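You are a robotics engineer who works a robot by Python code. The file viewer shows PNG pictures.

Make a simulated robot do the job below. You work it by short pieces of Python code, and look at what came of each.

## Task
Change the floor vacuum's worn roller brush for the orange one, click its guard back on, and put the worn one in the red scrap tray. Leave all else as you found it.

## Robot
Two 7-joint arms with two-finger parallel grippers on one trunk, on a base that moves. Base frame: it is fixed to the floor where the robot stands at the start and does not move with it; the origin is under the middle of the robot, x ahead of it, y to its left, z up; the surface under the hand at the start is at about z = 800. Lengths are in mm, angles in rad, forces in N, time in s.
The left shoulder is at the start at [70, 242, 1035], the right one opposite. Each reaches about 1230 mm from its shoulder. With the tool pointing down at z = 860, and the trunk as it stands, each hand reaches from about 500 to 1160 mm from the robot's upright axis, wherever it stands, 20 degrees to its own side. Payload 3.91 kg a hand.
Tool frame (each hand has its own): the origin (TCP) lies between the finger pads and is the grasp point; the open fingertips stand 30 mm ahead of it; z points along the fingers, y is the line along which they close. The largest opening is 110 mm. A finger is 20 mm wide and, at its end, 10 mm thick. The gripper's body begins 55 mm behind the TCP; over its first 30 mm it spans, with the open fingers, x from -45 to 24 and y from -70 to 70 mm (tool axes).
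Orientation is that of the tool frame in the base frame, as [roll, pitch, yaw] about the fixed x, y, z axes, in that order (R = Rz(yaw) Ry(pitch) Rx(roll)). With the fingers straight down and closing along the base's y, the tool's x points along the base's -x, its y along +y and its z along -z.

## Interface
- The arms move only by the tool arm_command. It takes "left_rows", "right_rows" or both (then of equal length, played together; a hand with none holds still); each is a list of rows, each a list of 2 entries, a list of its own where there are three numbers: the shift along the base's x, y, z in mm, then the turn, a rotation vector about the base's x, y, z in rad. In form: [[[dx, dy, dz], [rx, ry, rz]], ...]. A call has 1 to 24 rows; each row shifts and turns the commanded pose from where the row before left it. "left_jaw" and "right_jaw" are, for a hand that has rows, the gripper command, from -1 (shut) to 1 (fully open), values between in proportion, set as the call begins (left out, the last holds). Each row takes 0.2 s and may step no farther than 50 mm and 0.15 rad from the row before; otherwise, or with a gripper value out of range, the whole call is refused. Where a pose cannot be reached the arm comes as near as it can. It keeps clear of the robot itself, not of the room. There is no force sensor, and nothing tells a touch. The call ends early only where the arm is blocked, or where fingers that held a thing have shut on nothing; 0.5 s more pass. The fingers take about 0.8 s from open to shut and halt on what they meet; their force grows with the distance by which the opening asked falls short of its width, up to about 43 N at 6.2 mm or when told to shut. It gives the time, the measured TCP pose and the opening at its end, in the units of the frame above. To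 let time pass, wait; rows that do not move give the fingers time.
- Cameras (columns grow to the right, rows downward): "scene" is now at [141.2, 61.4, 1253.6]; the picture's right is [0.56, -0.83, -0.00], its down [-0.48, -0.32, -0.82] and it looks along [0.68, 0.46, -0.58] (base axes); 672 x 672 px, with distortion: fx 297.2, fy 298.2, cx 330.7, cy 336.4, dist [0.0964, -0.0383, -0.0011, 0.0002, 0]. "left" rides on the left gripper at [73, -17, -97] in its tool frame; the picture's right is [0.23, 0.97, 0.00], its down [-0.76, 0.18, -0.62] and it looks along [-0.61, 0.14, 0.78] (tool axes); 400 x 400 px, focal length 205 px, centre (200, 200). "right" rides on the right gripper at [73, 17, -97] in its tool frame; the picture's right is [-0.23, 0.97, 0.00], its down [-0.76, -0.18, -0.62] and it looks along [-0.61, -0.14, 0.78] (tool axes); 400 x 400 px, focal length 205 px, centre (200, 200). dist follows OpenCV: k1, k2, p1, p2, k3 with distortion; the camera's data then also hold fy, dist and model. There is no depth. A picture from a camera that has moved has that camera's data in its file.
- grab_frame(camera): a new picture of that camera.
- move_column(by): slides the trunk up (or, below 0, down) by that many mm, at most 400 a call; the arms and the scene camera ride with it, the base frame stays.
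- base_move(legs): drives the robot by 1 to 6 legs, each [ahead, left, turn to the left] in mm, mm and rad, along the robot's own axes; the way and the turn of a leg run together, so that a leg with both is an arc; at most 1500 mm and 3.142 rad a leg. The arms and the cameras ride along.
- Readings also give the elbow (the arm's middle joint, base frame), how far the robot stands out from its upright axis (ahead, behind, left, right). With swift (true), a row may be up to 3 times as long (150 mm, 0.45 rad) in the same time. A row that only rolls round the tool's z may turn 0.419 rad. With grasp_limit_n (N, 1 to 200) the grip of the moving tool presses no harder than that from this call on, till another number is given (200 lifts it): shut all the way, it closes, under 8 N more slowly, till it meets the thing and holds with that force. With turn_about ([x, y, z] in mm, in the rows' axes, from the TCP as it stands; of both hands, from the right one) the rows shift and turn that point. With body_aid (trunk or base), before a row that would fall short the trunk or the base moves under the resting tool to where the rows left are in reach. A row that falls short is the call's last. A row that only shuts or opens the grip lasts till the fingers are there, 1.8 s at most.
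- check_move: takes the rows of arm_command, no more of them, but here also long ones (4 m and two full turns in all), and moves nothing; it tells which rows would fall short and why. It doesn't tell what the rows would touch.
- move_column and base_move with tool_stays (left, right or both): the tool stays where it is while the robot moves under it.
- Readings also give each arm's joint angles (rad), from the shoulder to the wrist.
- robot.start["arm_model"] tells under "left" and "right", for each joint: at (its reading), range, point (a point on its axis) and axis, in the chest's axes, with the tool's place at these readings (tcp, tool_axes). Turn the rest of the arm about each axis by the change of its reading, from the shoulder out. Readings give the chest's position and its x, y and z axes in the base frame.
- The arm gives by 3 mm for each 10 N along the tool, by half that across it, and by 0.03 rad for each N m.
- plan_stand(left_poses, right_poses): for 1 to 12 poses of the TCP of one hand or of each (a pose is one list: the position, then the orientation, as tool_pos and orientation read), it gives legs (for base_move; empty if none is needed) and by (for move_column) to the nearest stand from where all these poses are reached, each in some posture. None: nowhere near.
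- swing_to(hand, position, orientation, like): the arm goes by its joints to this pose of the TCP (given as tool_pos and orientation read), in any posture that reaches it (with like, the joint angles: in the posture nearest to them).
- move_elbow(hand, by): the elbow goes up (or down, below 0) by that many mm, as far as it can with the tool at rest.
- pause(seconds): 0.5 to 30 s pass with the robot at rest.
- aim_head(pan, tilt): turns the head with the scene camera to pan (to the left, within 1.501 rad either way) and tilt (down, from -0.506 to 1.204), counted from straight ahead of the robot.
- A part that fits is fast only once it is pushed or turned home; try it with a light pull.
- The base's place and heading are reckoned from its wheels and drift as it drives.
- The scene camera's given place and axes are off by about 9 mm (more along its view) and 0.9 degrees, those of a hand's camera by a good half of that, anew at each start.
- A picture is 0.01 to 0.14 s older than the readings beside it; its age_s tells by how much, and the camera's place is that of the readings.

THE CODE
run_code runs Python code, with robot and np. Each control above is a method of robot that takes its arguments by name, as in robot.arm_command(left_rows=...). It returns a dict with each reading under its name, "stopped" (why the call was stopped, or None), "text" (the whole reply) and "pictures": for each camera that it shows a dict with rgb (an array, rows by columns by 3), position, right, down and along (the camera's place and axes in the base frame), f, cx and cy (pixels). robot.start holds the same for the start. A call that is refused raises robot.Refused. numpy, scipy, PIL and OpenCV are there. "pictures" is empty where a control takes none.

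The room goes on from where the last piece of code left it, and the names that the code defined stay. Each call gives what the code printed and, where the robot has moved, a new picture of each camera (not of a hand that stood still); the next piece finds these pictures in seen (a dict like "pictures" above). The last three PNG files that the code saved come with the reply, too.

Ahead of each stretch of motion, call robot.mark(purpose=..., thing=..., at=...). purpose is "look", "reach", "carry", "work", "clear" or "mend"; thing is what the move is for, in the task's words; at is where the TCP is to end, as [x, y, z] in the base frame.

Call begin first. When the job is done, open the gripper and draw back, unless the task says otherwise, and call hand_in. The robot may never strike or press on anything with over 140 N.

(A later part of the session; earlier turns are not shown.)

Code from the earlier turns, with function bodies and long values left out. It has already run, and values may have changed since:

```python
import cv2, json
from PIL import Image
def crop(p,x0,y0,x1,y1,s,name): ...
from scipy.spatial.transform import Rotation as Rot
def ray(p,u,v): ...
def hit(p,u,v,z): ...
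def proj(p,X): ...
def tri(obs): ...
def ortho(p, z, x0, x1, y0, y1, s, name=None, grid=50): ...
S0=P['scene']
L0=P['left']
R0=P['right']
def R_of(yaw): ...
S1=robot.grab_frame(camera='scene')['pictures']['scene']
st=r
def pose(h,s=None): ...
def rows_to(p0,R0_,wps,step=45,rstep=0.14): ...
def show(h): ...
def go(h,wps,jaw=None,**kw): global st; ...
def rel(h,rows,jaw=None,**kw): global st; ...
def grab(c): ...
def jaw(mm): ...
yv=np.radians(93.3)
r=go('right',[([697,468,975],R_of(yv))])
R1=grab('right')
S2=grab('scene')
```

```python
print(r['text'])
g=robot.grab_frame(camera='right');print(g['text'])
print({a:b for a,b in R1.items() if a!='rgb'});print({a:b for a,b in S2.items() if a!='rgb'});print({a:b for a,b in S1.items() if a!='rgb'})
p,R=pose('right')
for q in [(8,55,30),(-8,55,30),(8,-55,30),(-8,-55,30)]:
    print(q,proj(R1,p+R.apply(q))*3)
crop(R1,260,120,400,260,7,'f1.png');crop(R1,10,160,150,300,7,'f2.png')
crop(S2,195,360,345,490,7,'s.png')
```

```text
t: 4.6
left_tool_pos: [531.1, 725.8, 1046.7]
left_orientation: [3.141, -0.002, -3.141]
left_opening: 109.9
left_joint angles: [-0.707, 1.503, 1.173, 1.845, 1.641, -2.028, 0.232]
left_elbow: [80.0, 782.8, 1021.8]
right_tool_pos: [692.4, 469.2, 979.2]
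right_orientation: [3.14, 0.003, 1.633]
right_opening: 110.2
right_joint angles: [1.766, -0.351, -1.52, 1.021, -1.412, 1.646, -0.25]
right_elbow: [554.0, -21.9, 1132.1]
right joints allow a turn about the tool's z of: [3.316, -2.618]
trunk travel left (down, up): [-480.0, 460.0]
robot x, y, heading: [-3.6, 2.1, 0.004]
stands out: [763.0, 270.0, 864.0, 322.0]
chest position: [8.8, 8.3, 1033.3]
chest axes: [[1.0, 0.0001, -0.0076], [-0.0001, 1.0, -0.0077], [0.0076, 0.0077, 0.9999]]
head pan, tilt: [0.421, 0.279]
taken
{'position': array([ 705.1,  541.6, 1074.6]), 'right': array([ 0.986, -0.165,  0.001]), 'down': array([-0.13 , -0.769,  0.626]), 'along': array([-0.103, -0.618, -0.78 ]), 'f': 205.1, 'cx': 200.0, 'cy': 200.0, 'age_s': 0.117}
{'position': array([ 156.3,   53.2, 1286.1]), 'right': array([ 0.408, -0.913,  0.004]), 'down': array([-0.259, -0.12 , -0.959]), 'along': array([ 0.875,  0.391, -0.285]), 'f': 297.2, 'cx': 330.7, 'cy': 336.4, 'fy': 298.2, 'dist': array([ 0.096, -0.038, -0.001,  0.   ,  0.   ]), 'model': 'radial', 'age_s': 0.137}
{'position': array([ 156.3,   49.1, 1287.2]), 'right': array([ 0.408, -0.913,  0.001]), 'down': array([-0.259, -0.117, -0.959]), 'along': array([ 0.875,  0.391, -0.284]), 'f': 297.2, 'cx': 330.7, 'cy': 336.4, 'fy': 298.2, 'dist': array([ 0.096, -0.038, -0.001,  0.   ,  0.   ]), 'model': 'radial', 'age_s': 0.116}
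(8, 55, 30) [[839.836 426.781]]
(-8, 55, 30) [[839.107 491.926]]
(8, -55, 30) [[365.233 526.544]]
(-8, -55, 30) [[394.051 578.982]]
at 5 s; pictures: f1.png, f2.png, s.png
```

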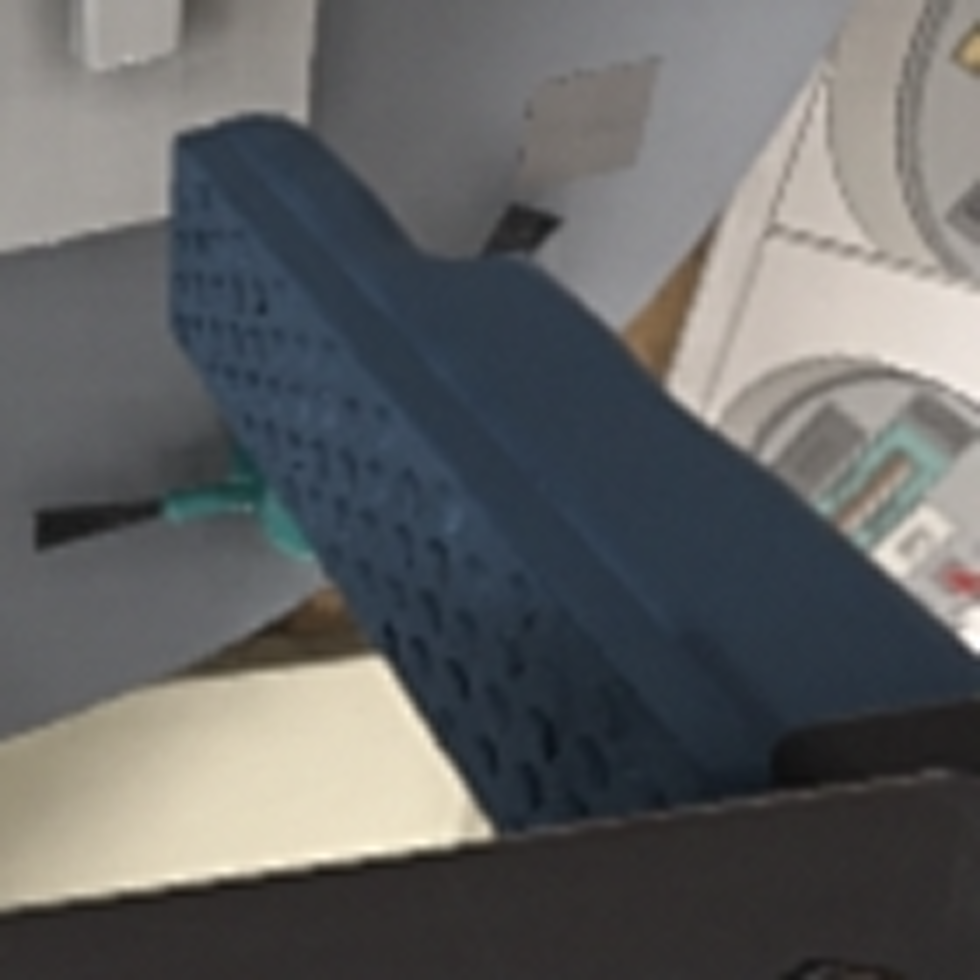

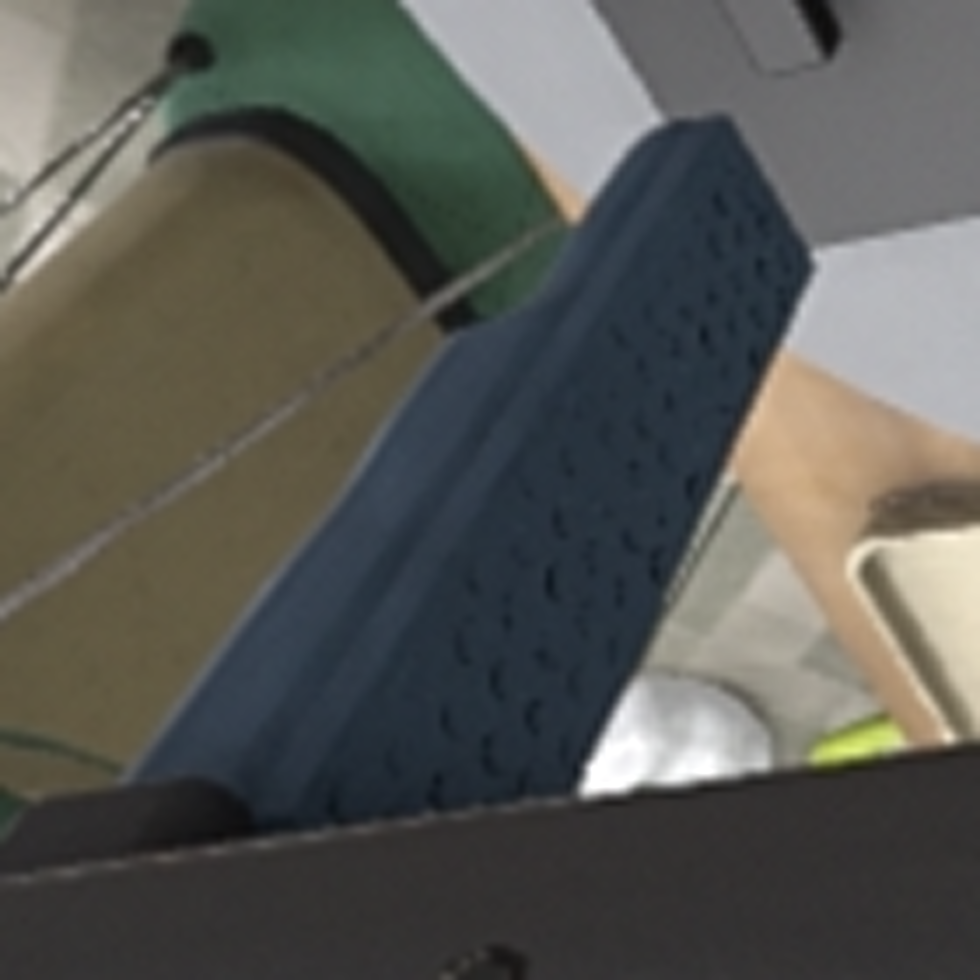

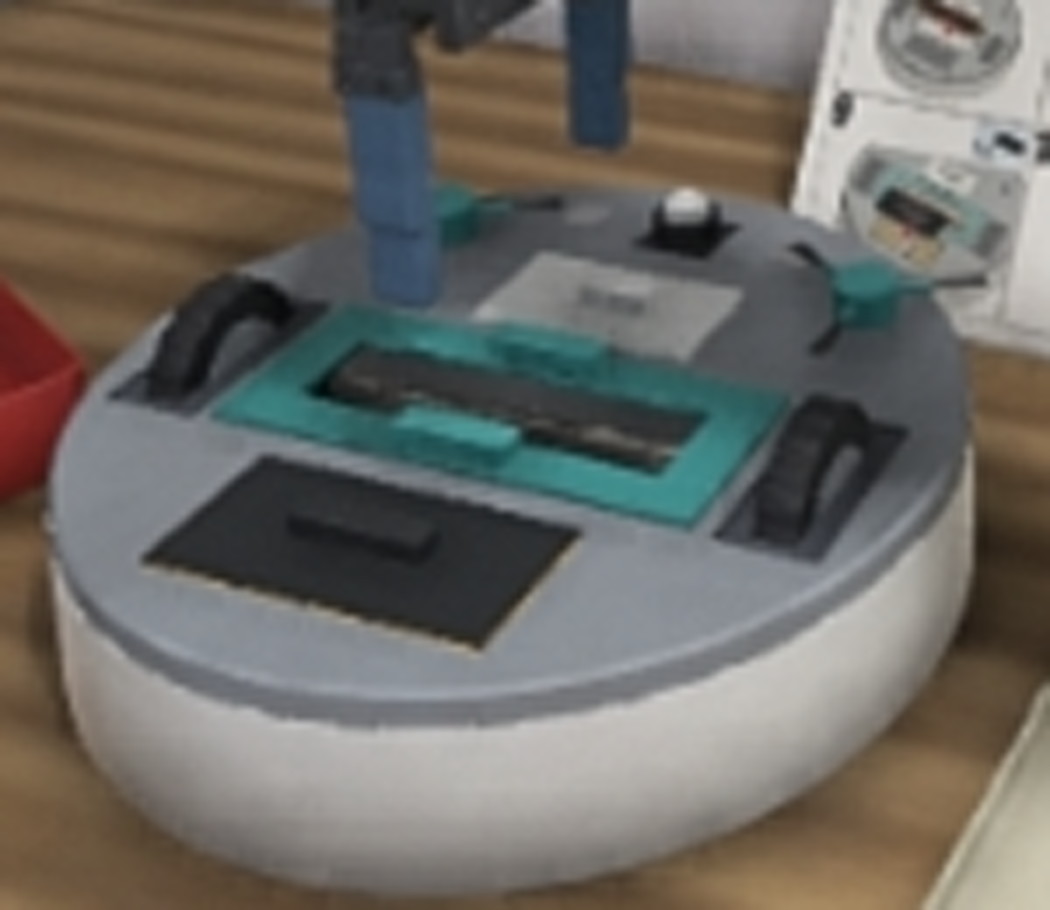

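```python
from scipy.optimize import least_squares
def corr(p,c):
    q=dict(p);A=np.stack([p['right'],p['down'],p['along']],1)
    U,_,Vt=np.linalg.svd(A);A=U@Vt
    q['position']=np.array(p['position'])+A@c[:3]
    B=A@Rot.from_rotvec(c[3:6]).as_matrix()
    q['right'],q['down'],q['along']=B.T
    return q
V={'S0':('scene',S0),'S2':('scene',S2),'R1':('right',R1),'L0':('left',L0),'R0':('right',R0),'S1':('scene',S1)}
OBS=[];FIX=[]
def add(v,d,x0=0,y0=0,s=1,sig=0.6):
    for k,(a,b) in d.items(): OBS.append((v,k,np.array([x0+a/s,y0+b/s]),sig))
add('R1',dict(gNL=(314,9),gNR=(551,623),gFR=(738,587),wNL=(431,106),wFL=(587,56),wNR=(581,571),wFR=(680,553),bNL=(142,248),bFL=(333,190),bFR=(491,563),hNL=(721,155),hFL=(936,92),hNR=(751,474),
  tNL=(446,341),tFL=(480,331),tNR=(495,475),tFR=(525,468),uNL=(648,288),uFL=(690,277),uNR=(673,435),uFR=(708,428)),0,0,3)
add('S2',dict(gNL=(214,415),gFL=(340,303),gFR=(790,397),gNR=(692,526),wNL=(303,392),wFL=(362,343),wFR=(708,414),wNR=(662,473),bNL=(141,560),bFL=(263,454),bFR=(582,531),bNR=(483,648),hFL=(541,251),hFR=(745,289),hNR=(690,362),tFL=(404,406),tFR=(523,429),tNR=(510,445),tNL=(390,420)),195,360,7)
add('S0',dict(gNL=(204,305),gFL=(318,222),gFR=(745,334),gNR=(642,441),wNL=(289,293),wFL=(338,254),wFR=(664,345),wNR=(616,393),bNL=(152,417),bFL=(250,342),bFR=(542,434),bNR=(452,520),hFL=(504,190),hFR=(703,239),hNR=(647,299)),255,255,7)
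add('L0',dict(bNL=(192,305),bFL=(255,518)),0,50,5)
def fix(v,h,s_,q,uv,sig=0.7):
    p,R=pose(h,s_);FIX.append((v,p+R.apply(q),np.array(uv,float),sig))
stR1=dict(st)
w=9.3
for q,uv in [((w,55,30),(260+175/7,120+136/7)),((-w,55,30),(260+170/7,120+328/7)),((w,-55,30),(10+728/7,160+114/7)),((-w,-55,30),(10+816/7,160+263/7))]: fix('R1','right',stR1,q,uv)
fix('S2','right',stR1,(0,-60,30),(195+405/7,360+300/7));fix('S2','right',stR1,(0,60,30),(195+600/7,360+146/7))
crop(L0,80,110,320,230,5,'a.png');crop(S1,385,360,525,445,8,'b.png');crop(S1,60,310,170,395,8,'c.png')
for h in('right','left'):
    p,R=pose(h,robot.start)
    print(proj(S1,[p+R.apply((0,s*60,30)) for s in(1,-1)]))
```

```text
[[400.611 411.266]
 [477.629 428.395]]
[[ 98.604 370.282]
 [135.937 379.209]]
at 5 s; pictures: a.png, b.png, c.png
```

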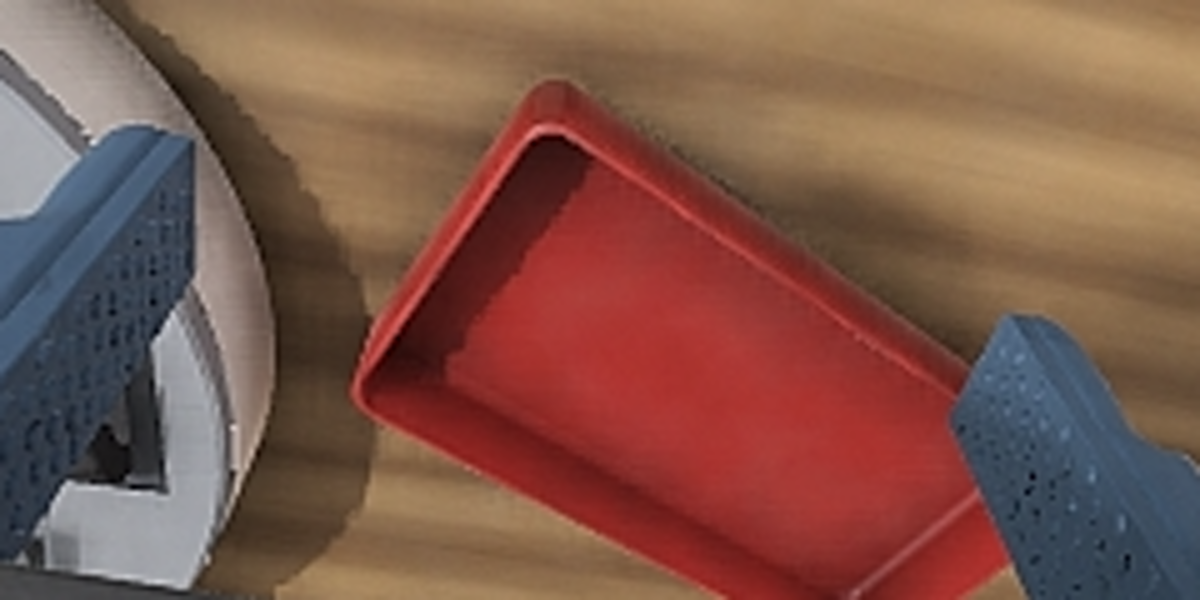

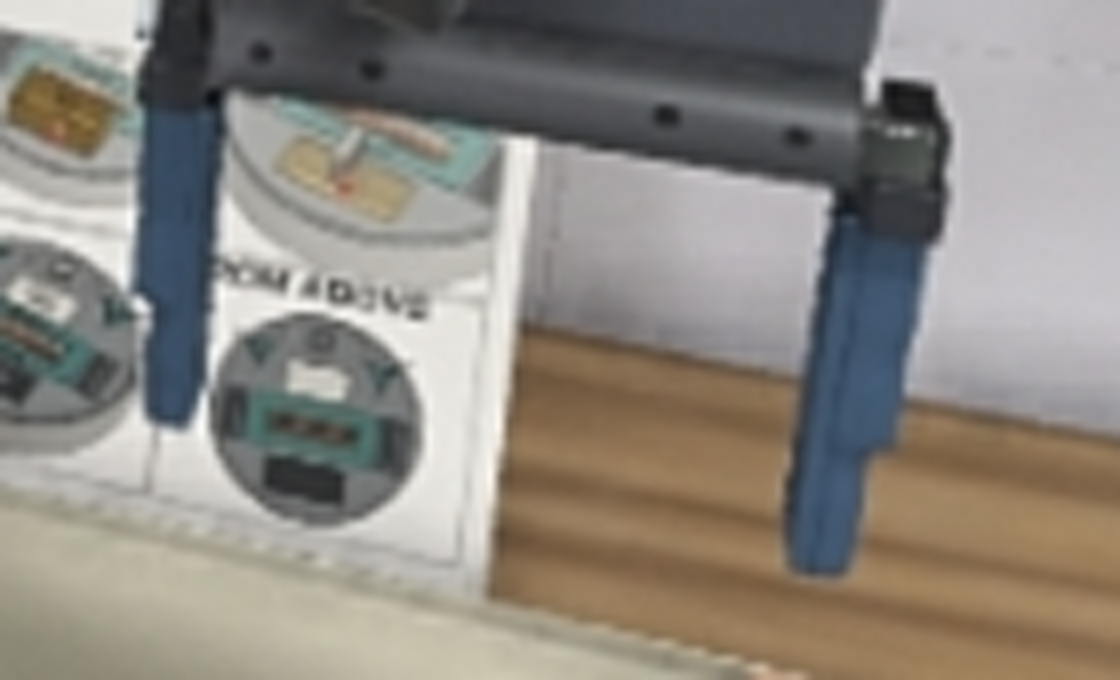

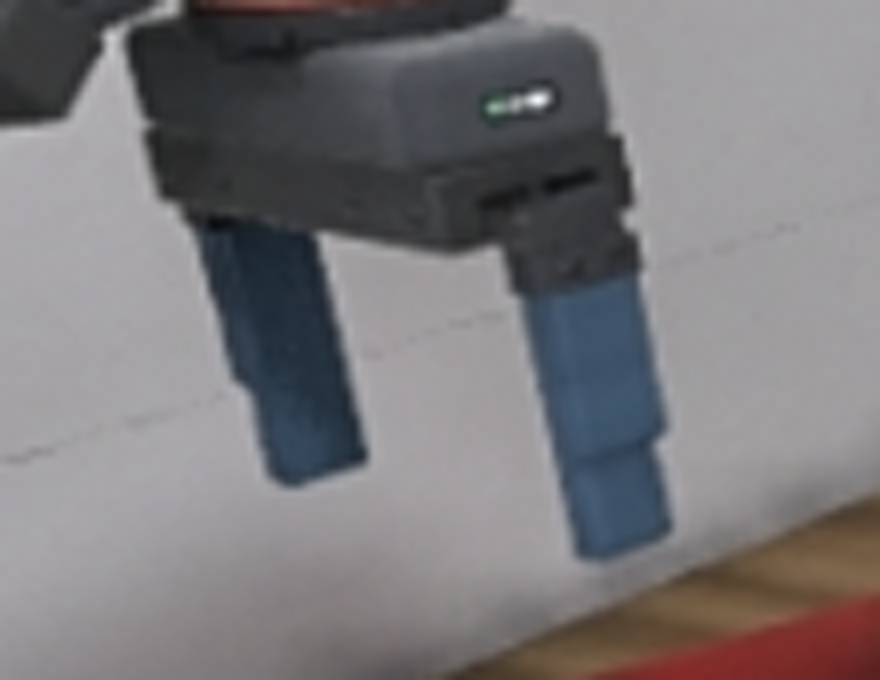

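```python
s0=robot.start
for q,uv in [((w,-55,30),(80+194/5,110+138/5)),((-w,-55,30),(80+195/5,110+277/5)),((w,55,30),(80+1007/5,110+313/5)),((-w,55,30),(80+948/5,110+420/5))]: fix('L0','left',s0,q,uv)
fix('S1','right',s0,(w,60,30),(385+170/8,360+428/8));fix('S1','right',s0,(w,-60,30),(385+824/8,360+577/8))
fix('S1','left',s0,(0,55,30),(60+327/8,310+476/8));fix('S1','left',s0,(0,-64,30),(60+636/8,310+549/8))
PTS={}
def BA(planes={'g':'gw','b':'b','h':'h','t':'tu'},verbose=True):
    global CAL
    names=sorted({o[1] for o in OBS})
    for n in names:
        if n not in PTS:
            o=[o for o in OBS if o[1]==n][0];PTS[n]=hit(V[o[0]][1],*o[2],878)
    cams=['scene','right','left']
    x0=np.concatenate([np.zeros(18)]+[PTS[n] for n in names])
    def f(x):
        C={c:x[6*i:6*i+6] for i,c in enumerate(cams)}
        X={n:x[18+3*i:21+3*i] for i,n in enumerate(names)}
        W={v:corr(p,C[c]) for v,(c,p) in V.items()}
        res=[(proj(W[v],X[n])[0]-uv)/s for v,n,uv,s in OBS]+[(proj(W[v],q)[0]-uv)/s for v,q,uv,s in FIX]
        for c in cams:
            k=1 if c=='scene' else .6
            res.append(C[c]/np.array([6,6,10,.012,.012,.012])/k)
        for pl,pre in planes.items():
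            z=np.array([X[n][2] for n in names if n[0] in pre]); 
            if len(z):res.append((z-z.mean())/0.3)
        return np.concatenate(res)
    s=least_squares(f,x0,loss='soft_l1',x_scale='jac')
    sd=np.sqrt(np.diag(np.linalg.pinv(s.jac.T@s.jac)))
    CAL={c:s.x[6*i:6*i+6] for i,c in enumerate(cams)}
    for i,n in enumerate(names):PTS[n]=s.x[18+3*i:21+3*i]
    print('rms',np.sqrt(np.mean(s.fun**2)))
    for i,c in enumerate(cams):print(c,CAL[c],sd[6*i:6*i+6])
    if verbose:
        for i,n in enumerate(names):print(n,PTS[n].round(1),sd[18+3*i:21+3*i].round(1))
    rr=s.fun[:2*(len(OBS)+len(FIX))].reshape(-1,2)
    for o,e in zip(OBS+FIX,rr):
        if np.abs(e).max()>1.8:print('big',o[0],o[1],e)
BA()
```

```text
rms 0.5140269022994884
scene [-7.983 -3.822 10.714 -0.012 -0.003  0.003] [3.666 2.676 1.256 0.004 0.005 0.002]
right [ 0.559 -2.417  9.674  0.     0.002  0.004] [0.953 0.828 0.545 0.006 0.006 0.004]
left [ 1.085  2.15   6.508  0.004 -0.006  0.   ] [0.699 1.02  0.648 0.006 0.004 0.004]
bFL [634.6 532.2 873.5] [0.7 0.6 0.8]
bFR [642.2 410.2 873.4] [0.8 0.9 0.8]
bNL [577.2 528.6 873.3] [0.7 0.7 0.8]
bNR [584.4 405.6 873.4] [1.6 1.5 0.9]
gFL [721.4 572.1 875.4] [2.6 2.5 0.9]
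gFR [734.5 384.2 875.4] [0.9 1.  0.9]
gNL [645.7 564.7 875.3] [0.7 0.7 0.9]
gNR [658.1 378.5 875.3] [1.1 1.1 0.9]
hFL [786.1 526.4 874.1] [1.  0.7 1.4]
hFR [795.3 437.4 874. ] [2.8 2.  1.4]
hNL [734.4 522.7 874. ] [0.7 0.6 1.4]
hNR [740.7 431.1 874. ] [0.9 1.1 1.4]
tFL [664.6 494.8 884.9] [0.6 0.6 1. ]
tFR [667.1 451.9 884.9] [0.7 0.8 1. ]
tNL [654.5 493.9 884.9] [0.6 0.6 1. ]
tNR [656.9 451.1 884.9] [0.7 0.9 1. ]
uFL [723.4 498.5 884.9] [0.6 0.6 1. ]
uFR [725.7 455.6 884.9] [0.7 0.8 1. ]
uNL [712.2 497.7 884.9] [0.6 0.6 1. ]
uNR [714.8 455.1 884.9] [0.7 0.8 1. ]
wFL [704.3 546.8 875.4] [0.6 0.6 0.9]
wFR [713.4 404.5 875.4] [0.8 1.  0.9]
wNL [666.  544.1 875.5] [0.7 0.6 0.9]
wNR [675.7 402.  875.4] [0.8 1.  0.9]
big S2 tNR [-2.158  0.271]
big S1 [ 531.267  780.718 1016.833] [1.806 0.169]
at 5 s; pictures: none, as the robot has not moved
```

```python
yv=np.radians(93.8)
robot.mark(purpose='reach',thing='brush guard',at=[690,474.6,907])
r=go('right',[([690,474.6,925],R_of(yv),20)],jaw=jaw(88))
R2=grab('right');stR2=dict(st)
def over(p,cam,pts,x0,y0,x1,y1,s,name):
    c=cv2.resize(p['rgb'][y0:y1,x0:x1],None,fx=s,fy=s,interpolation=cv2.INTER_CUBIC)
    q=corr(p,CAL[cam])
    for n,X in pts.items():
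        u=(proj(q,X)[0]-[x0,y0])*s
        if np.abs(u).max()<5000: cv2.circle(c,(int(u[0]),int(u[1])),2,(255,0,0),-1)
    Image.fromarray(c).save(name)
over(R2,'right',PTS,0,0,400,300,3,'r.png')
```

```text
right [693.7 473.2 923.2] [-3.142  0.003  1.631] open 87.8 j [1.71, -0.356, -1.566, 1.031, -1.443, 1.595, -0.243] stopped None t 6.3
at 6 s; pictures: scene, right, r.png
```

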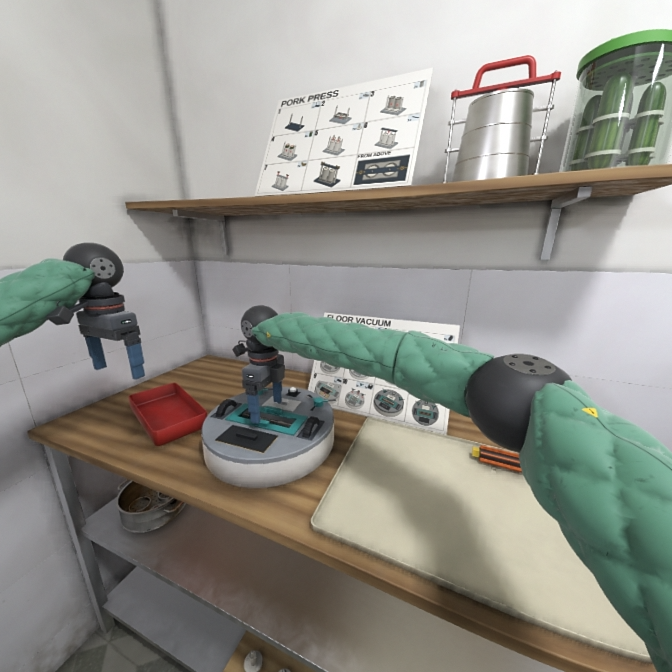

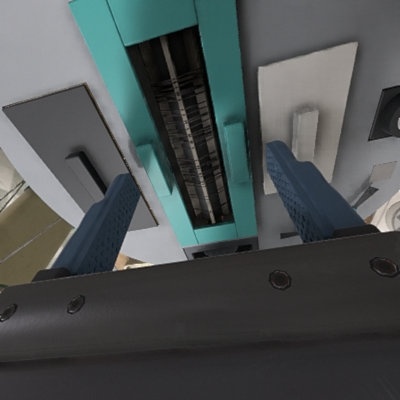

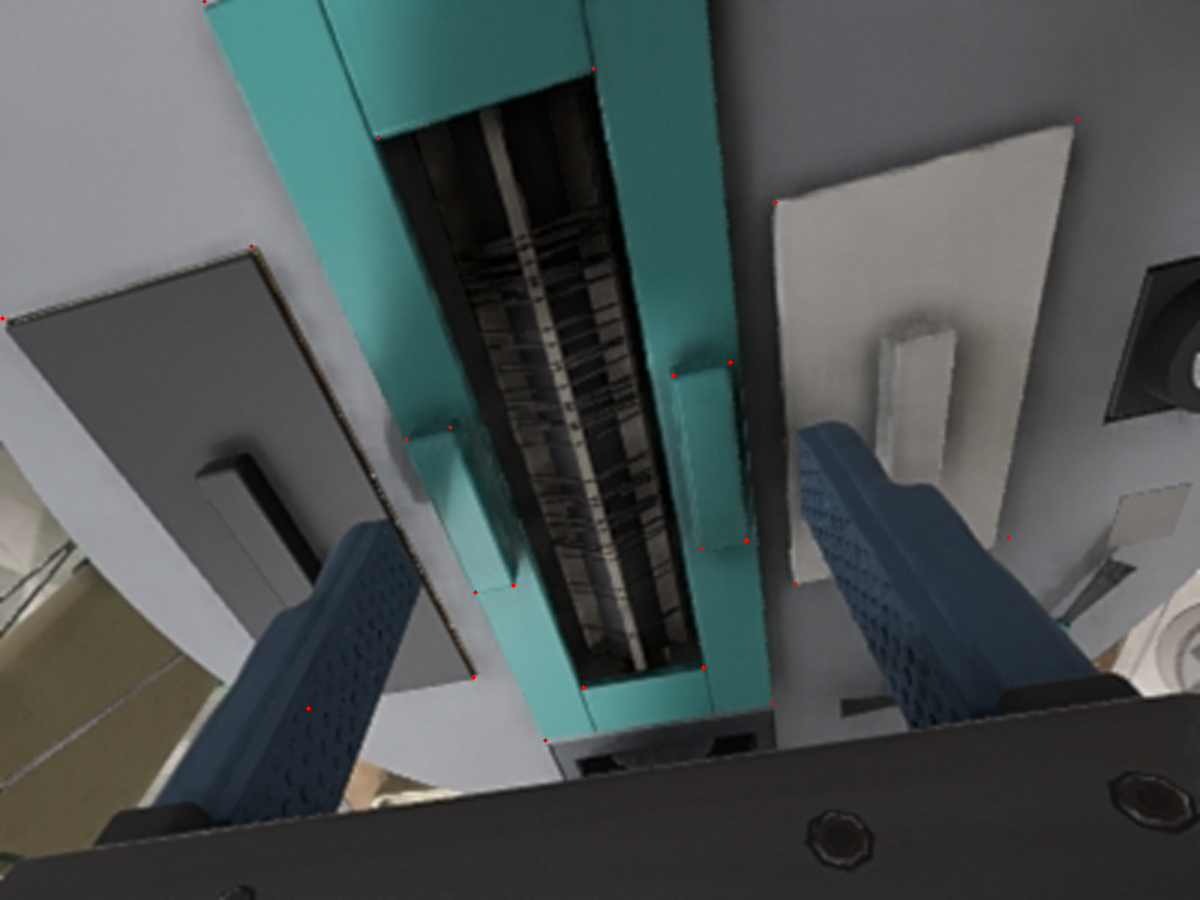

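```python
V['R2']=('right',R2)
add('R2',dict(gNL=(207,8),gNR=(547,741),gFR=(772,707),wNL=(379,139),wFL=(592,75),wNR=(584,688),wFR=(704,667),bNL=(7,323),bFL=(252,251),bFR=(473,677),hNL=(774,203),hFL=(1074,125),hNR=(794,584),
  tNL=(409,441),tFL=(452,431),tNR=(476,593),tFR=(514,586),uNL=(674,377),uFL=(728,366),uNR=(702,549),uFR=(746,541)),0,0,3)
BA()
def cen(*n): return np.mean([PTS[k] for k in n],0)
print(cen('wNL','wFL','wNR','wFR'),cen('tNL','tNR','uFL','uFR'))
# worn brush's top fin
for a,b in [((513,84),(490,110)),((628,558),(641,670))]:
    print(hit(corr(R1,CAL['right']),a[0]/3,a[1]/3,868),hit(corr(R2,CAL['right']),b[0]/3,b[1]/3,868))
```

```text
rms 0.5290844106782752
scene [-8.024 -4.219 10.714 -0.013 -0.002  0.003] [3.449 2.618 1.27  0.004 0.005 0.002]
right [ 0.644 -3.627  9.342 -0.008  0.001  0.005] [0.574 0.421 0.527 0.003 0.003 0.003]
left [ 1.412  2.174  6.474  0.004 -0.008 -0.   ] [0.648 1.02  0.651 0.006 0.004 0.004]
bFL [634.6 531.6 873.4] [0.5 0.4 0.7]
bFR [641.7 409.5 873.4] [0.6 0.8 0.7]
bNL [577.5 527.9 873.2] [0.6 0.5 0.7]
bNR [584.5 405.2 873.3] [1.5 1.5 0.8]
gFL [721.  571.  875.6] [2.6 2.4 0.7]
gFR [734.3 382.8 875.7] [0.6 0.9 0.7]
gNL [646.  563.9 875.5] [0.6 0.4 0.7]
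gNR [658.  377.4 875.6] [0.7 0.9 0.7]
hFL [785.8 525.5 873.7] [0.7 0.5 1.2]
hFR [795.8 437.  873.6] [2.8 1.9 1.2]
hNL [734.3 522.4 873.6] [0.5 0.5 1.2]
hNR [740.6 430.3 873.6] [0.6 0.9 1.1]
tFL [664.6 494.2 884.7] [0.4 0.5 0.8]
tFR [666.9 451.3 884.7] [0.5 0.7 0.8]
tNL [654.7 493.4 884.7] [0.5 0.5 0.8]
tNR [656.7 450.6 884.7] [0.5 0.7 0.8]
uFL [723.1 497.9 884.7] [0.4 0.5 0.9]
uFR [725.7 455.  884.7] [0.4 0.7 0.9]
uNL [712.2 497.4 884.7] [0.4 0.5 0.9]
uNR [714.9 454.5 884.7] [0.4 0.7 0.9]
wFL [704.1 546.  875.6] [0.5 0.4 0.7]
wFR [713.5 403.9 875.6] [0.5 0.9 0.7]
wNL [666.1 543.7 875.7] [0.5 0.4 0.7]
wNR [675.6 401.1 875.6] [0.6 0.8 0.7]
big S2 tNR [-2.274  0.419]
[689.826 473.702 875.623] [690.049 474.256 884.715]
[685.572 544.466 868.   ] [685.162 544.484 868.   ]
[693.426 398.76  868.   ] [693.879 398.259 868.   ]
at 6 s; pictures: none, as the robot has not moved
```

```python
r=rel('right',[[-3,0.8,-6],[-1,0,-5],[0,0,-4]])
```

```text
right [688.5 474.4 906.2] [-3.142  0.005  1.633] open 87.8 j [1.695, -0.354, -1.58, 1.047, -1.452, 1.58, -0.23] stopped None t 7.2
at 7 s; pictures: scene, right
```

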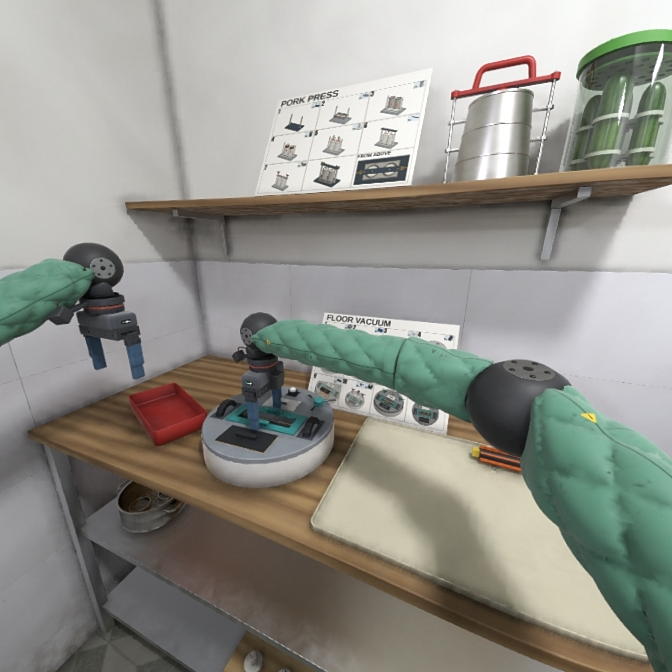

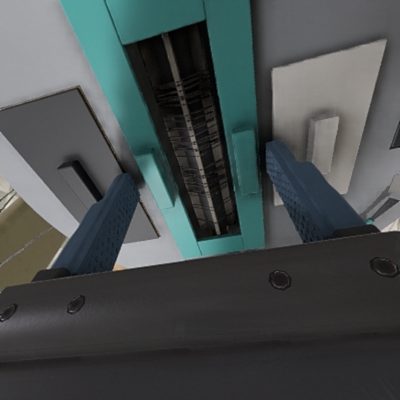

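```python
R3=grab('right');S3=grab('scene')
r=rel('right',[[1.2,0,0.6],[0,0,0],[0,0,0],[0,0,0]],jaw=-1)
R4=grab('right');stG=dict(st)
over(R4,'right',PTS,0,0,400,300,3,'r.png')
```

```text
right [689.8 472.8 907.5] [-3.141 -0.001  1.63 ] open 70.0 j [1.695, -0.351, -1.576, 1.049, -1.45, 1.576, -0.232] stopped None t 8.3
at 8 s; pictures: scene, right, r.png
```

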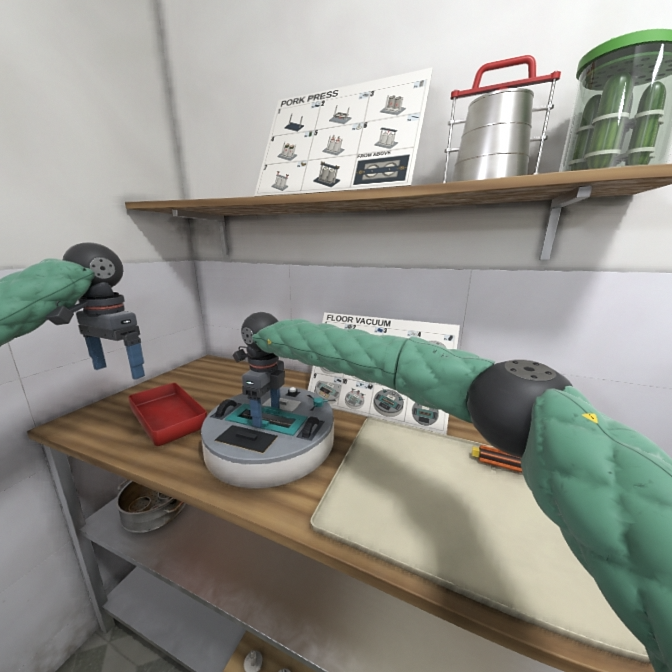

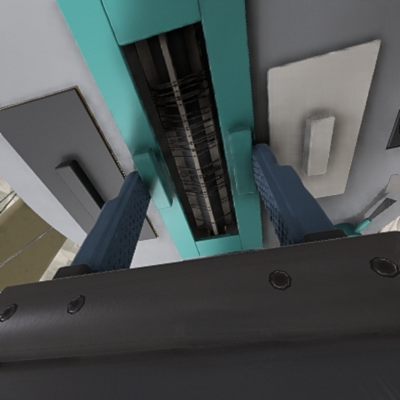

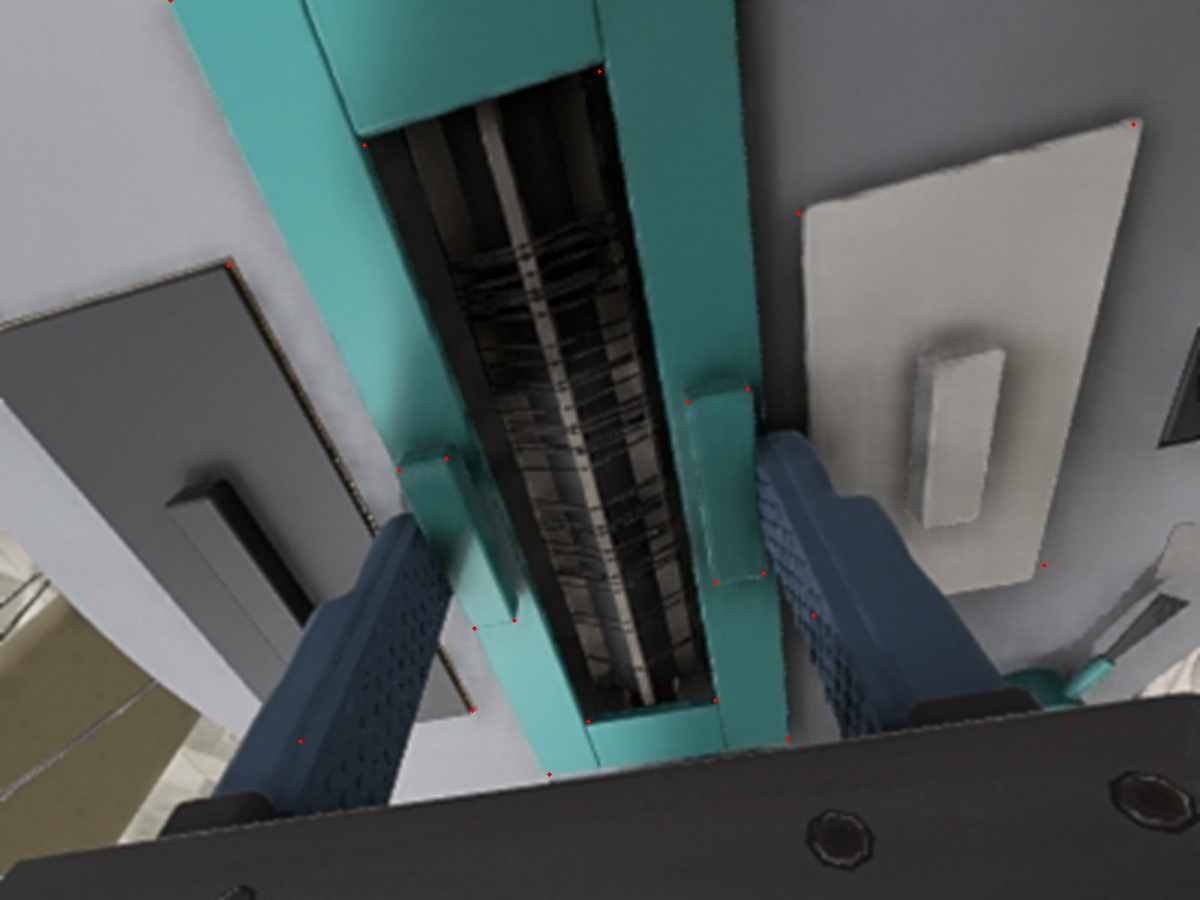

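```python
robot.mark(purpose='work',thing='brush guard',at=[690,474,921])
r=rel('right',[[0,0,2.8]]*5)
R5=grab('right');S5=grab('scene')
over(R5,'right',PTS,0,0,400,300,3,'r.png');over(S5,'scene',PTS,195,360,345,490,7,'s.png')
```

```text
right [689.9 473.  920.9] [-3.139 -0.001  1.63 ] open 70.0 j [1.709, -0.353, -1.566, 1.044, -1.442, 1.59, -0.234] stopped None t 9.6
at 10 s; pictures: scene, right, r.png, s.png
```

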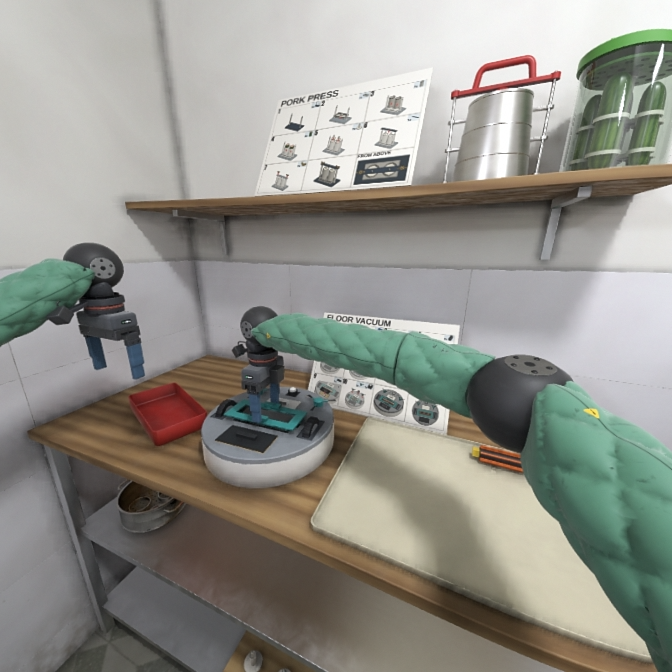

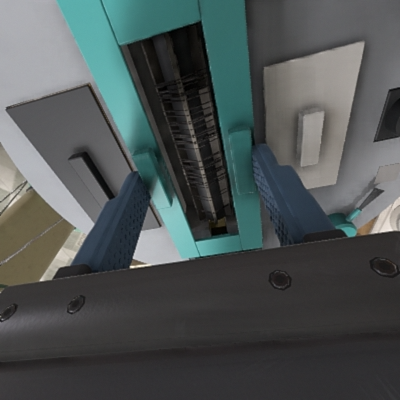

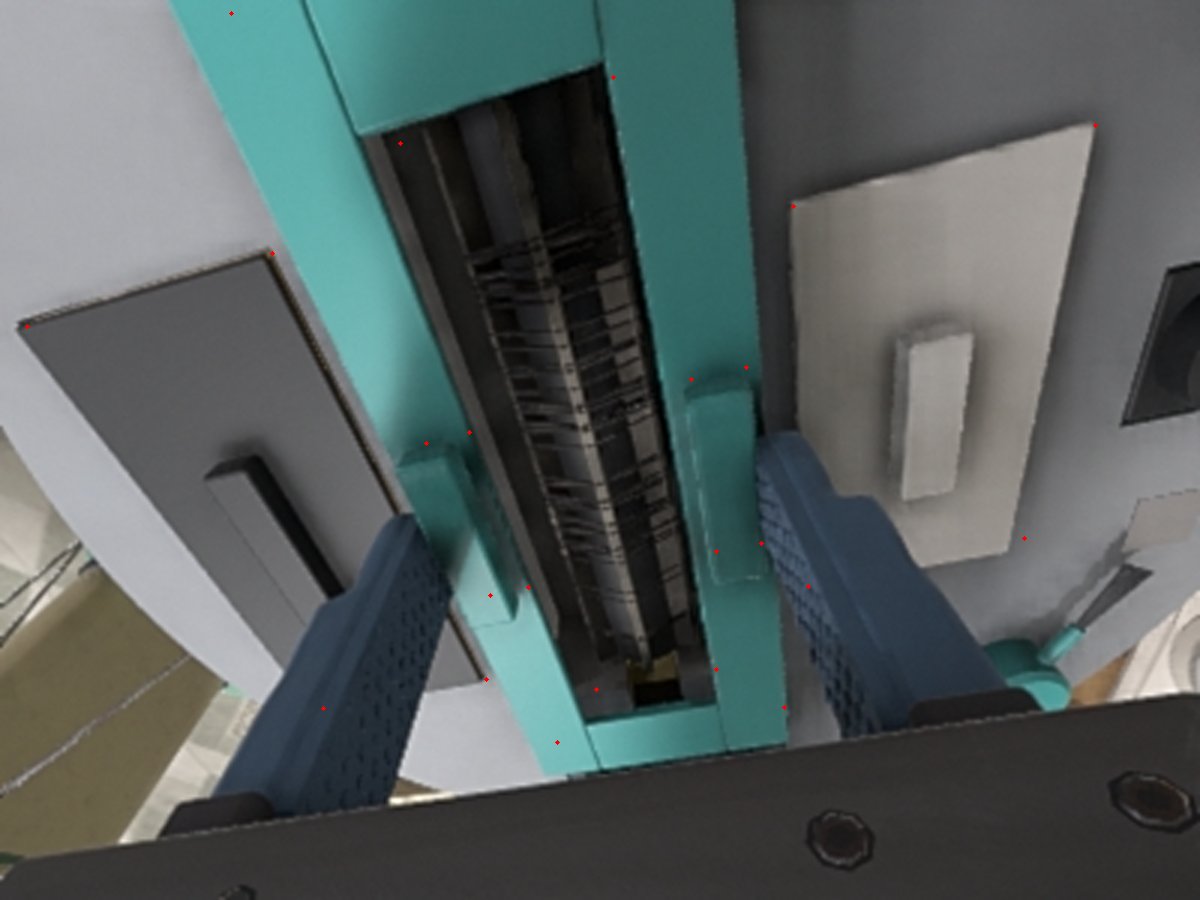

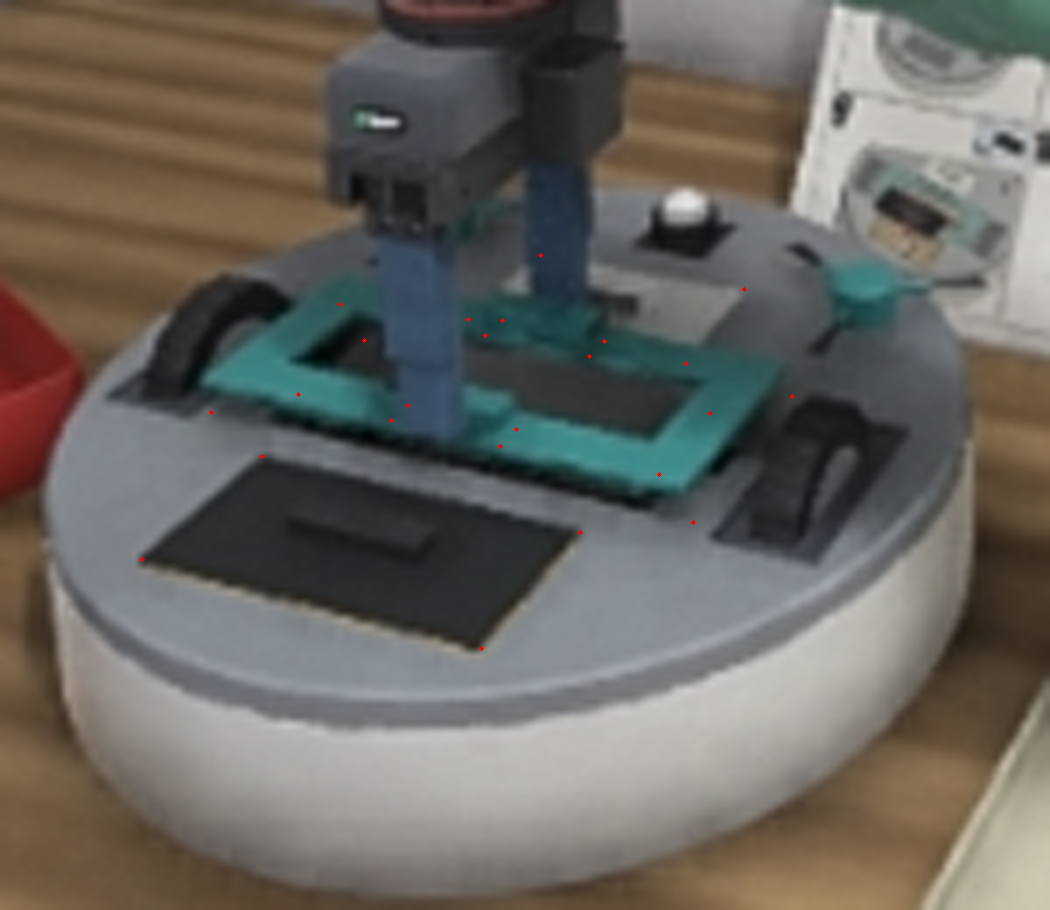

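```python
AM=robot.start['arm_model']
def fk(h,q,s=None):
    s=s or st;m=AM[h];T=np.eye(4);pts=[]
    for i in range(7):
        p=np.array(m['point'][i]);pts.append(T[:3,:3]@p+T[:3,3])
        Rm=Rot.from_rotvec(np.array(m['axis'][i])*(q[i]-m['at'][i])).as_matrix()
        A=np.eye(4);A[:3,:3]=Rm;A[:3,3]=p-Rm@p;T=T@A
    tcp=T[:3,:3]@m['tcp']+T[:3,3];Rt=T[:3,:3]@np.array(m['tool_axes']).T
    C=np.array(s['chest axes']).T;c=np.array(s['chest position'])
    return C@tcp+c,Rot.from_matrix(C@Rt),np.array(pts)@C.T+c
print(fk('right',st['right_joint angles'])[0],st['right_tool_pos'])
def ik(h,p,R,q0):
    rg=np.array(AM[h]['range']);q0=np.clip(q0,rg[:,0]+.01,rg[:,1]-.01)
    def f(q):
        a,b,_=fk(h,q);return np.concatenate([a-p,(b*R.inv()).as_rotvec()*300,(q-q0)*2])
    s=least_squares(f,q0,bounds=(rg[:,0],rg[:,1]));return s.x,np.linalg.norm(s.fun[:6])
cS=lambda p:corr(p,CAL['scene']);cR=lambda p:corr(p,CAL['right']);cL=lambda p:corr(p,CAL['left'])
print('brush yellow', tri([(cS(S0),510+148/6,325+150/6),(cR(R0),191,217)]), tri([(cS(S0),510+745/6,325+325/6),(cR(R0),117,232)]))
print('red rim',tri([(cS(S0),190+322/9,250+480/9),(cL(L0),80+547/5,110+128/5)]),tri([(cS(S0),190+692/9,250+378/9),(cL(L0),80+355/5,110+398/5)]))
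for a in [(322,480),(692,378),(420,117),(88,192)]:print(hit(cS(S0),190+a[0]/9,250+a[1]/9,845))
for yaw in(93.8,-86.2):
  for q0 in([1.5,0.9,-1.1,1.8,1.5,-1.8,0],[1.5,0.9,-1.5,1.8,-1.5,1.8,0],st['left_joint angles']):
    print(yaw,q0)
    for p,dy in[([690,474,980],0),([690,474,870],0),([670,790,860],-25),([845,-90,980],0),([845,-90,850],0)]:
        q,e=ik('left',np.array(p),R_of(np.radians(yaw+dy)),np.array(q0));print('  ',p,q,round(e,1),fk('left',q)[2][3].round());q0=q
```

```text
[683.448 469.318 929.821] [689.9, 473.0, 920.9]
brush yellow (array([849.231,   0.785, 819.904]), [np.float64(1.9670083544063923), np.float64(1.9670083544064068)]) (array([ 848.617, -163.843,  823.941]), [np.float64(4.196486147785407), np.float64(4.196486147785589)])
red rim (array([577.621, 718.295, 841.866]), [np.float64(0.07832730546088938), np.float64(0.07832730546088403)]) (array([687.503, 670.714, 843.983]), [np.float64(0.752755577059491), np.float64(0.7527555770596692)])
[574.219 713.351 845.   ]
[684.983 668.758 845.   ]
[781.775 903.617 845.   ]
[666.175 945.711 845.   ]
93.8 [1.5, 0.9, -1.1, 1.8, 1.5, -1.8, 0]
   [690, 474, 980] [ 1.418  1.205 -1.116  1.881  1.612 -1.886 -0.835] 0.0 [ 295.  739. 1014.]
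   [690, 474, 870] [ 1.291  1.238 -1.181  1.915  1.524 -1.72  -0.848] 0.0 [276. 746. 988.]
   [670, 790, 860] [ 1.266  1.448 -1.191  1.509  1.526 -1.645 -1.889] 0.0 [ 171.  779. 1015.]
   [845, -90, 980] [ 1.565  0.222 -1.297  1.363  1.506 -1.839 -0.373] 0.0 [ 606.  330. 1040.]
   [845, -90, 850] [ 1.441  0.245 -1.367  1.399  1.414 -1.72  -0.374] 0.0 [601. 342. 971.]
93.8 [1.5, 0.9, -1.5, 1.8, -1.5, 1.8, 0]
   [690, 474, 980] [ 1.661  1.232 -1.416  1.882 -1.469  1.792  2.3  ] 0.0 [ 284.  744. 1057.]
   [690, 474, 870] [ 1.543  1.257 -1.486  1.915 -1.561  1.631  2.295] 0.0 [ 273.  749. 1029.]
   [670, 790, 860] [ 1.533  1.456 -1.494  1.509 -1.581  1.61   1.254] 0.0 [ 170.  779. 1031.]
   [845, -90, 980] [ 1.702  0.245 -1.508  1.363 -1.466  1.692  2.766] 0.0 [ 600.  342. 1105.]
   [845, -90, 850] [ 1.583  0.258 -1.578  1.4   -1.56   1.572  2.778] 0.0 [ 603.  348. 1039.]
93.8 [-0.707, 1.503, 1.173, 1.845, 1.641, -2.028, 0.232]
   [690, 474, 980] [-1.032  1.928  1.18   1.881  1.777 -1.63  -0.867] 0.0 [ 268.  741. 1133.]
   [690, 474, 870] [-1.148  1.912  1.114  1.915  1.68  -1.475 -0.856] 0.0 [ 271.  745. 1104.]
   [670, 790, 860] [-1.128  1.697  1.104  1.509  1.623 -1.547 -1.889] 0.0 [ 169.  778. 1060.]
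   [845, -90, 980] [-1.152  2.566  1.289  1.774  1.883 -1.189 -0.37 ] 162.2 [ 507.  511. 1215.]
   [845, -90, 850] [-1.152  2.566  1.109  1.837  1.835 -0.991 -0.358] 182.2 [ 509.  513. 1209.]
-86.2 [1.5, 0.9, -1.1, 1.8, 1.5, -1.8, 0]
   [690, 474, 980] [ 1.442  1.209 -1.146  1.881  1.618 -1.876  2.306] 0.0 [ 294.  740. 1018.]
   [690, 474, 870] [ 1.316  1.241 -1.212  1.915  1.53  -1.711  2.293] 0.0 [275. 746. 992.]
   [670, 790, 860] [ 1.293  1.449 -1.222  1.508  1.53  -1.641  1.252] 0.0 [ 171.  779. 1016.]
   [845, -90, 980] [ 1.578  0.226 -1.318  1.363  1.523 -1.824  2.769] 0.0 [ 606.  332. 1046.]
   [845, -90, 850] [ 1.455  0.247 -1.388  1.399  1.431 -1.705  2.769] 0.0 [601. 343. 978.]
-86.2 [1.5, 0.9, -1.5, 1.8, -1.5, 1.8, 0]
   [690, 474, 980] [ 1.616  1.229 -1.361  1.881 -1.48   1.808 -0.84 ] 0.0 [ 286.  744. 1049.]
   [690, 474, 870] [ 1.497  1.256 -1.43   1.915 -1.571  1.647 -0.847] 0.0 [ 273.  749. 1022.]
   [670, 790, 860] [ 1.484  1.455 -1.439  1.509 -1.587  1.616 -1.888] 0.0 [ 170.  779. 1028.]
   [845, -90, 980] [ 1.677  0.243 -1.469  1.363 -1.497  1.719 -0.374] 0.0 [ 601.  341. 1093.]
   [845, -90, 850] [ 1.556  0.258 -1.539  1.4   -1.591  1.599 -0.363] 0.0 [ 603.  348. 1027.]
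-86.2 [-0.707, 1.503, 1.173, 1.845, 1.641, -2.028, 0.232]
   [690, 474, 980] [-0.943  1.943  1.068  1.881  1.801 -1.593  2.266] 0.0 [ 265.  738. 1151.]
   [690, 474, 870] [-1.06   1.929  1.004  1.915  1.704 -1.438  2.28 ] 0.0 [ 272.  742. 1121.]
   [670, 790, 860] [-1.035  1.705  0.996  1.508  1.639 -1.532  1.251] 0.0 [ 170.  778. 1067.]
   [845, -90, 980] [-1.152  2.566  1.289  1.773  1.883 -1.189  2.771] 162.2 [ 507.  511. 1215.]
   [845, -90, 850] [-1.152  2.566  1.109  1.837  1.835 -0.992  2.784] 182.1 [ 509.  513. 1209.]
at 10 s; pictures: none, as the robot has not moved
```

```python
robot.mark(purpose='carry',thing='brush guard',at=[600,-110,985])
r=go('right',[([690,473,965],None,25),([685,440,985],None),([600,-110,985],None)])
S6=grab('scene');R6=grab('right')
over(S6,'scene',PTS,195,360,345,490,7,'s.png')
crop(S6,300,305,470,440,7,'card.png')
```

```text
right [ 600.4 -112.3  987.2] [-3.139 -0.001  1.63 ] open 70.0 j [1.74, 0.778, -1.452, 2.155, -1.34, 1.696, -0.234] stopped None t 14.0
at 14 s; pictures: scene, right, s.png, card.png
```

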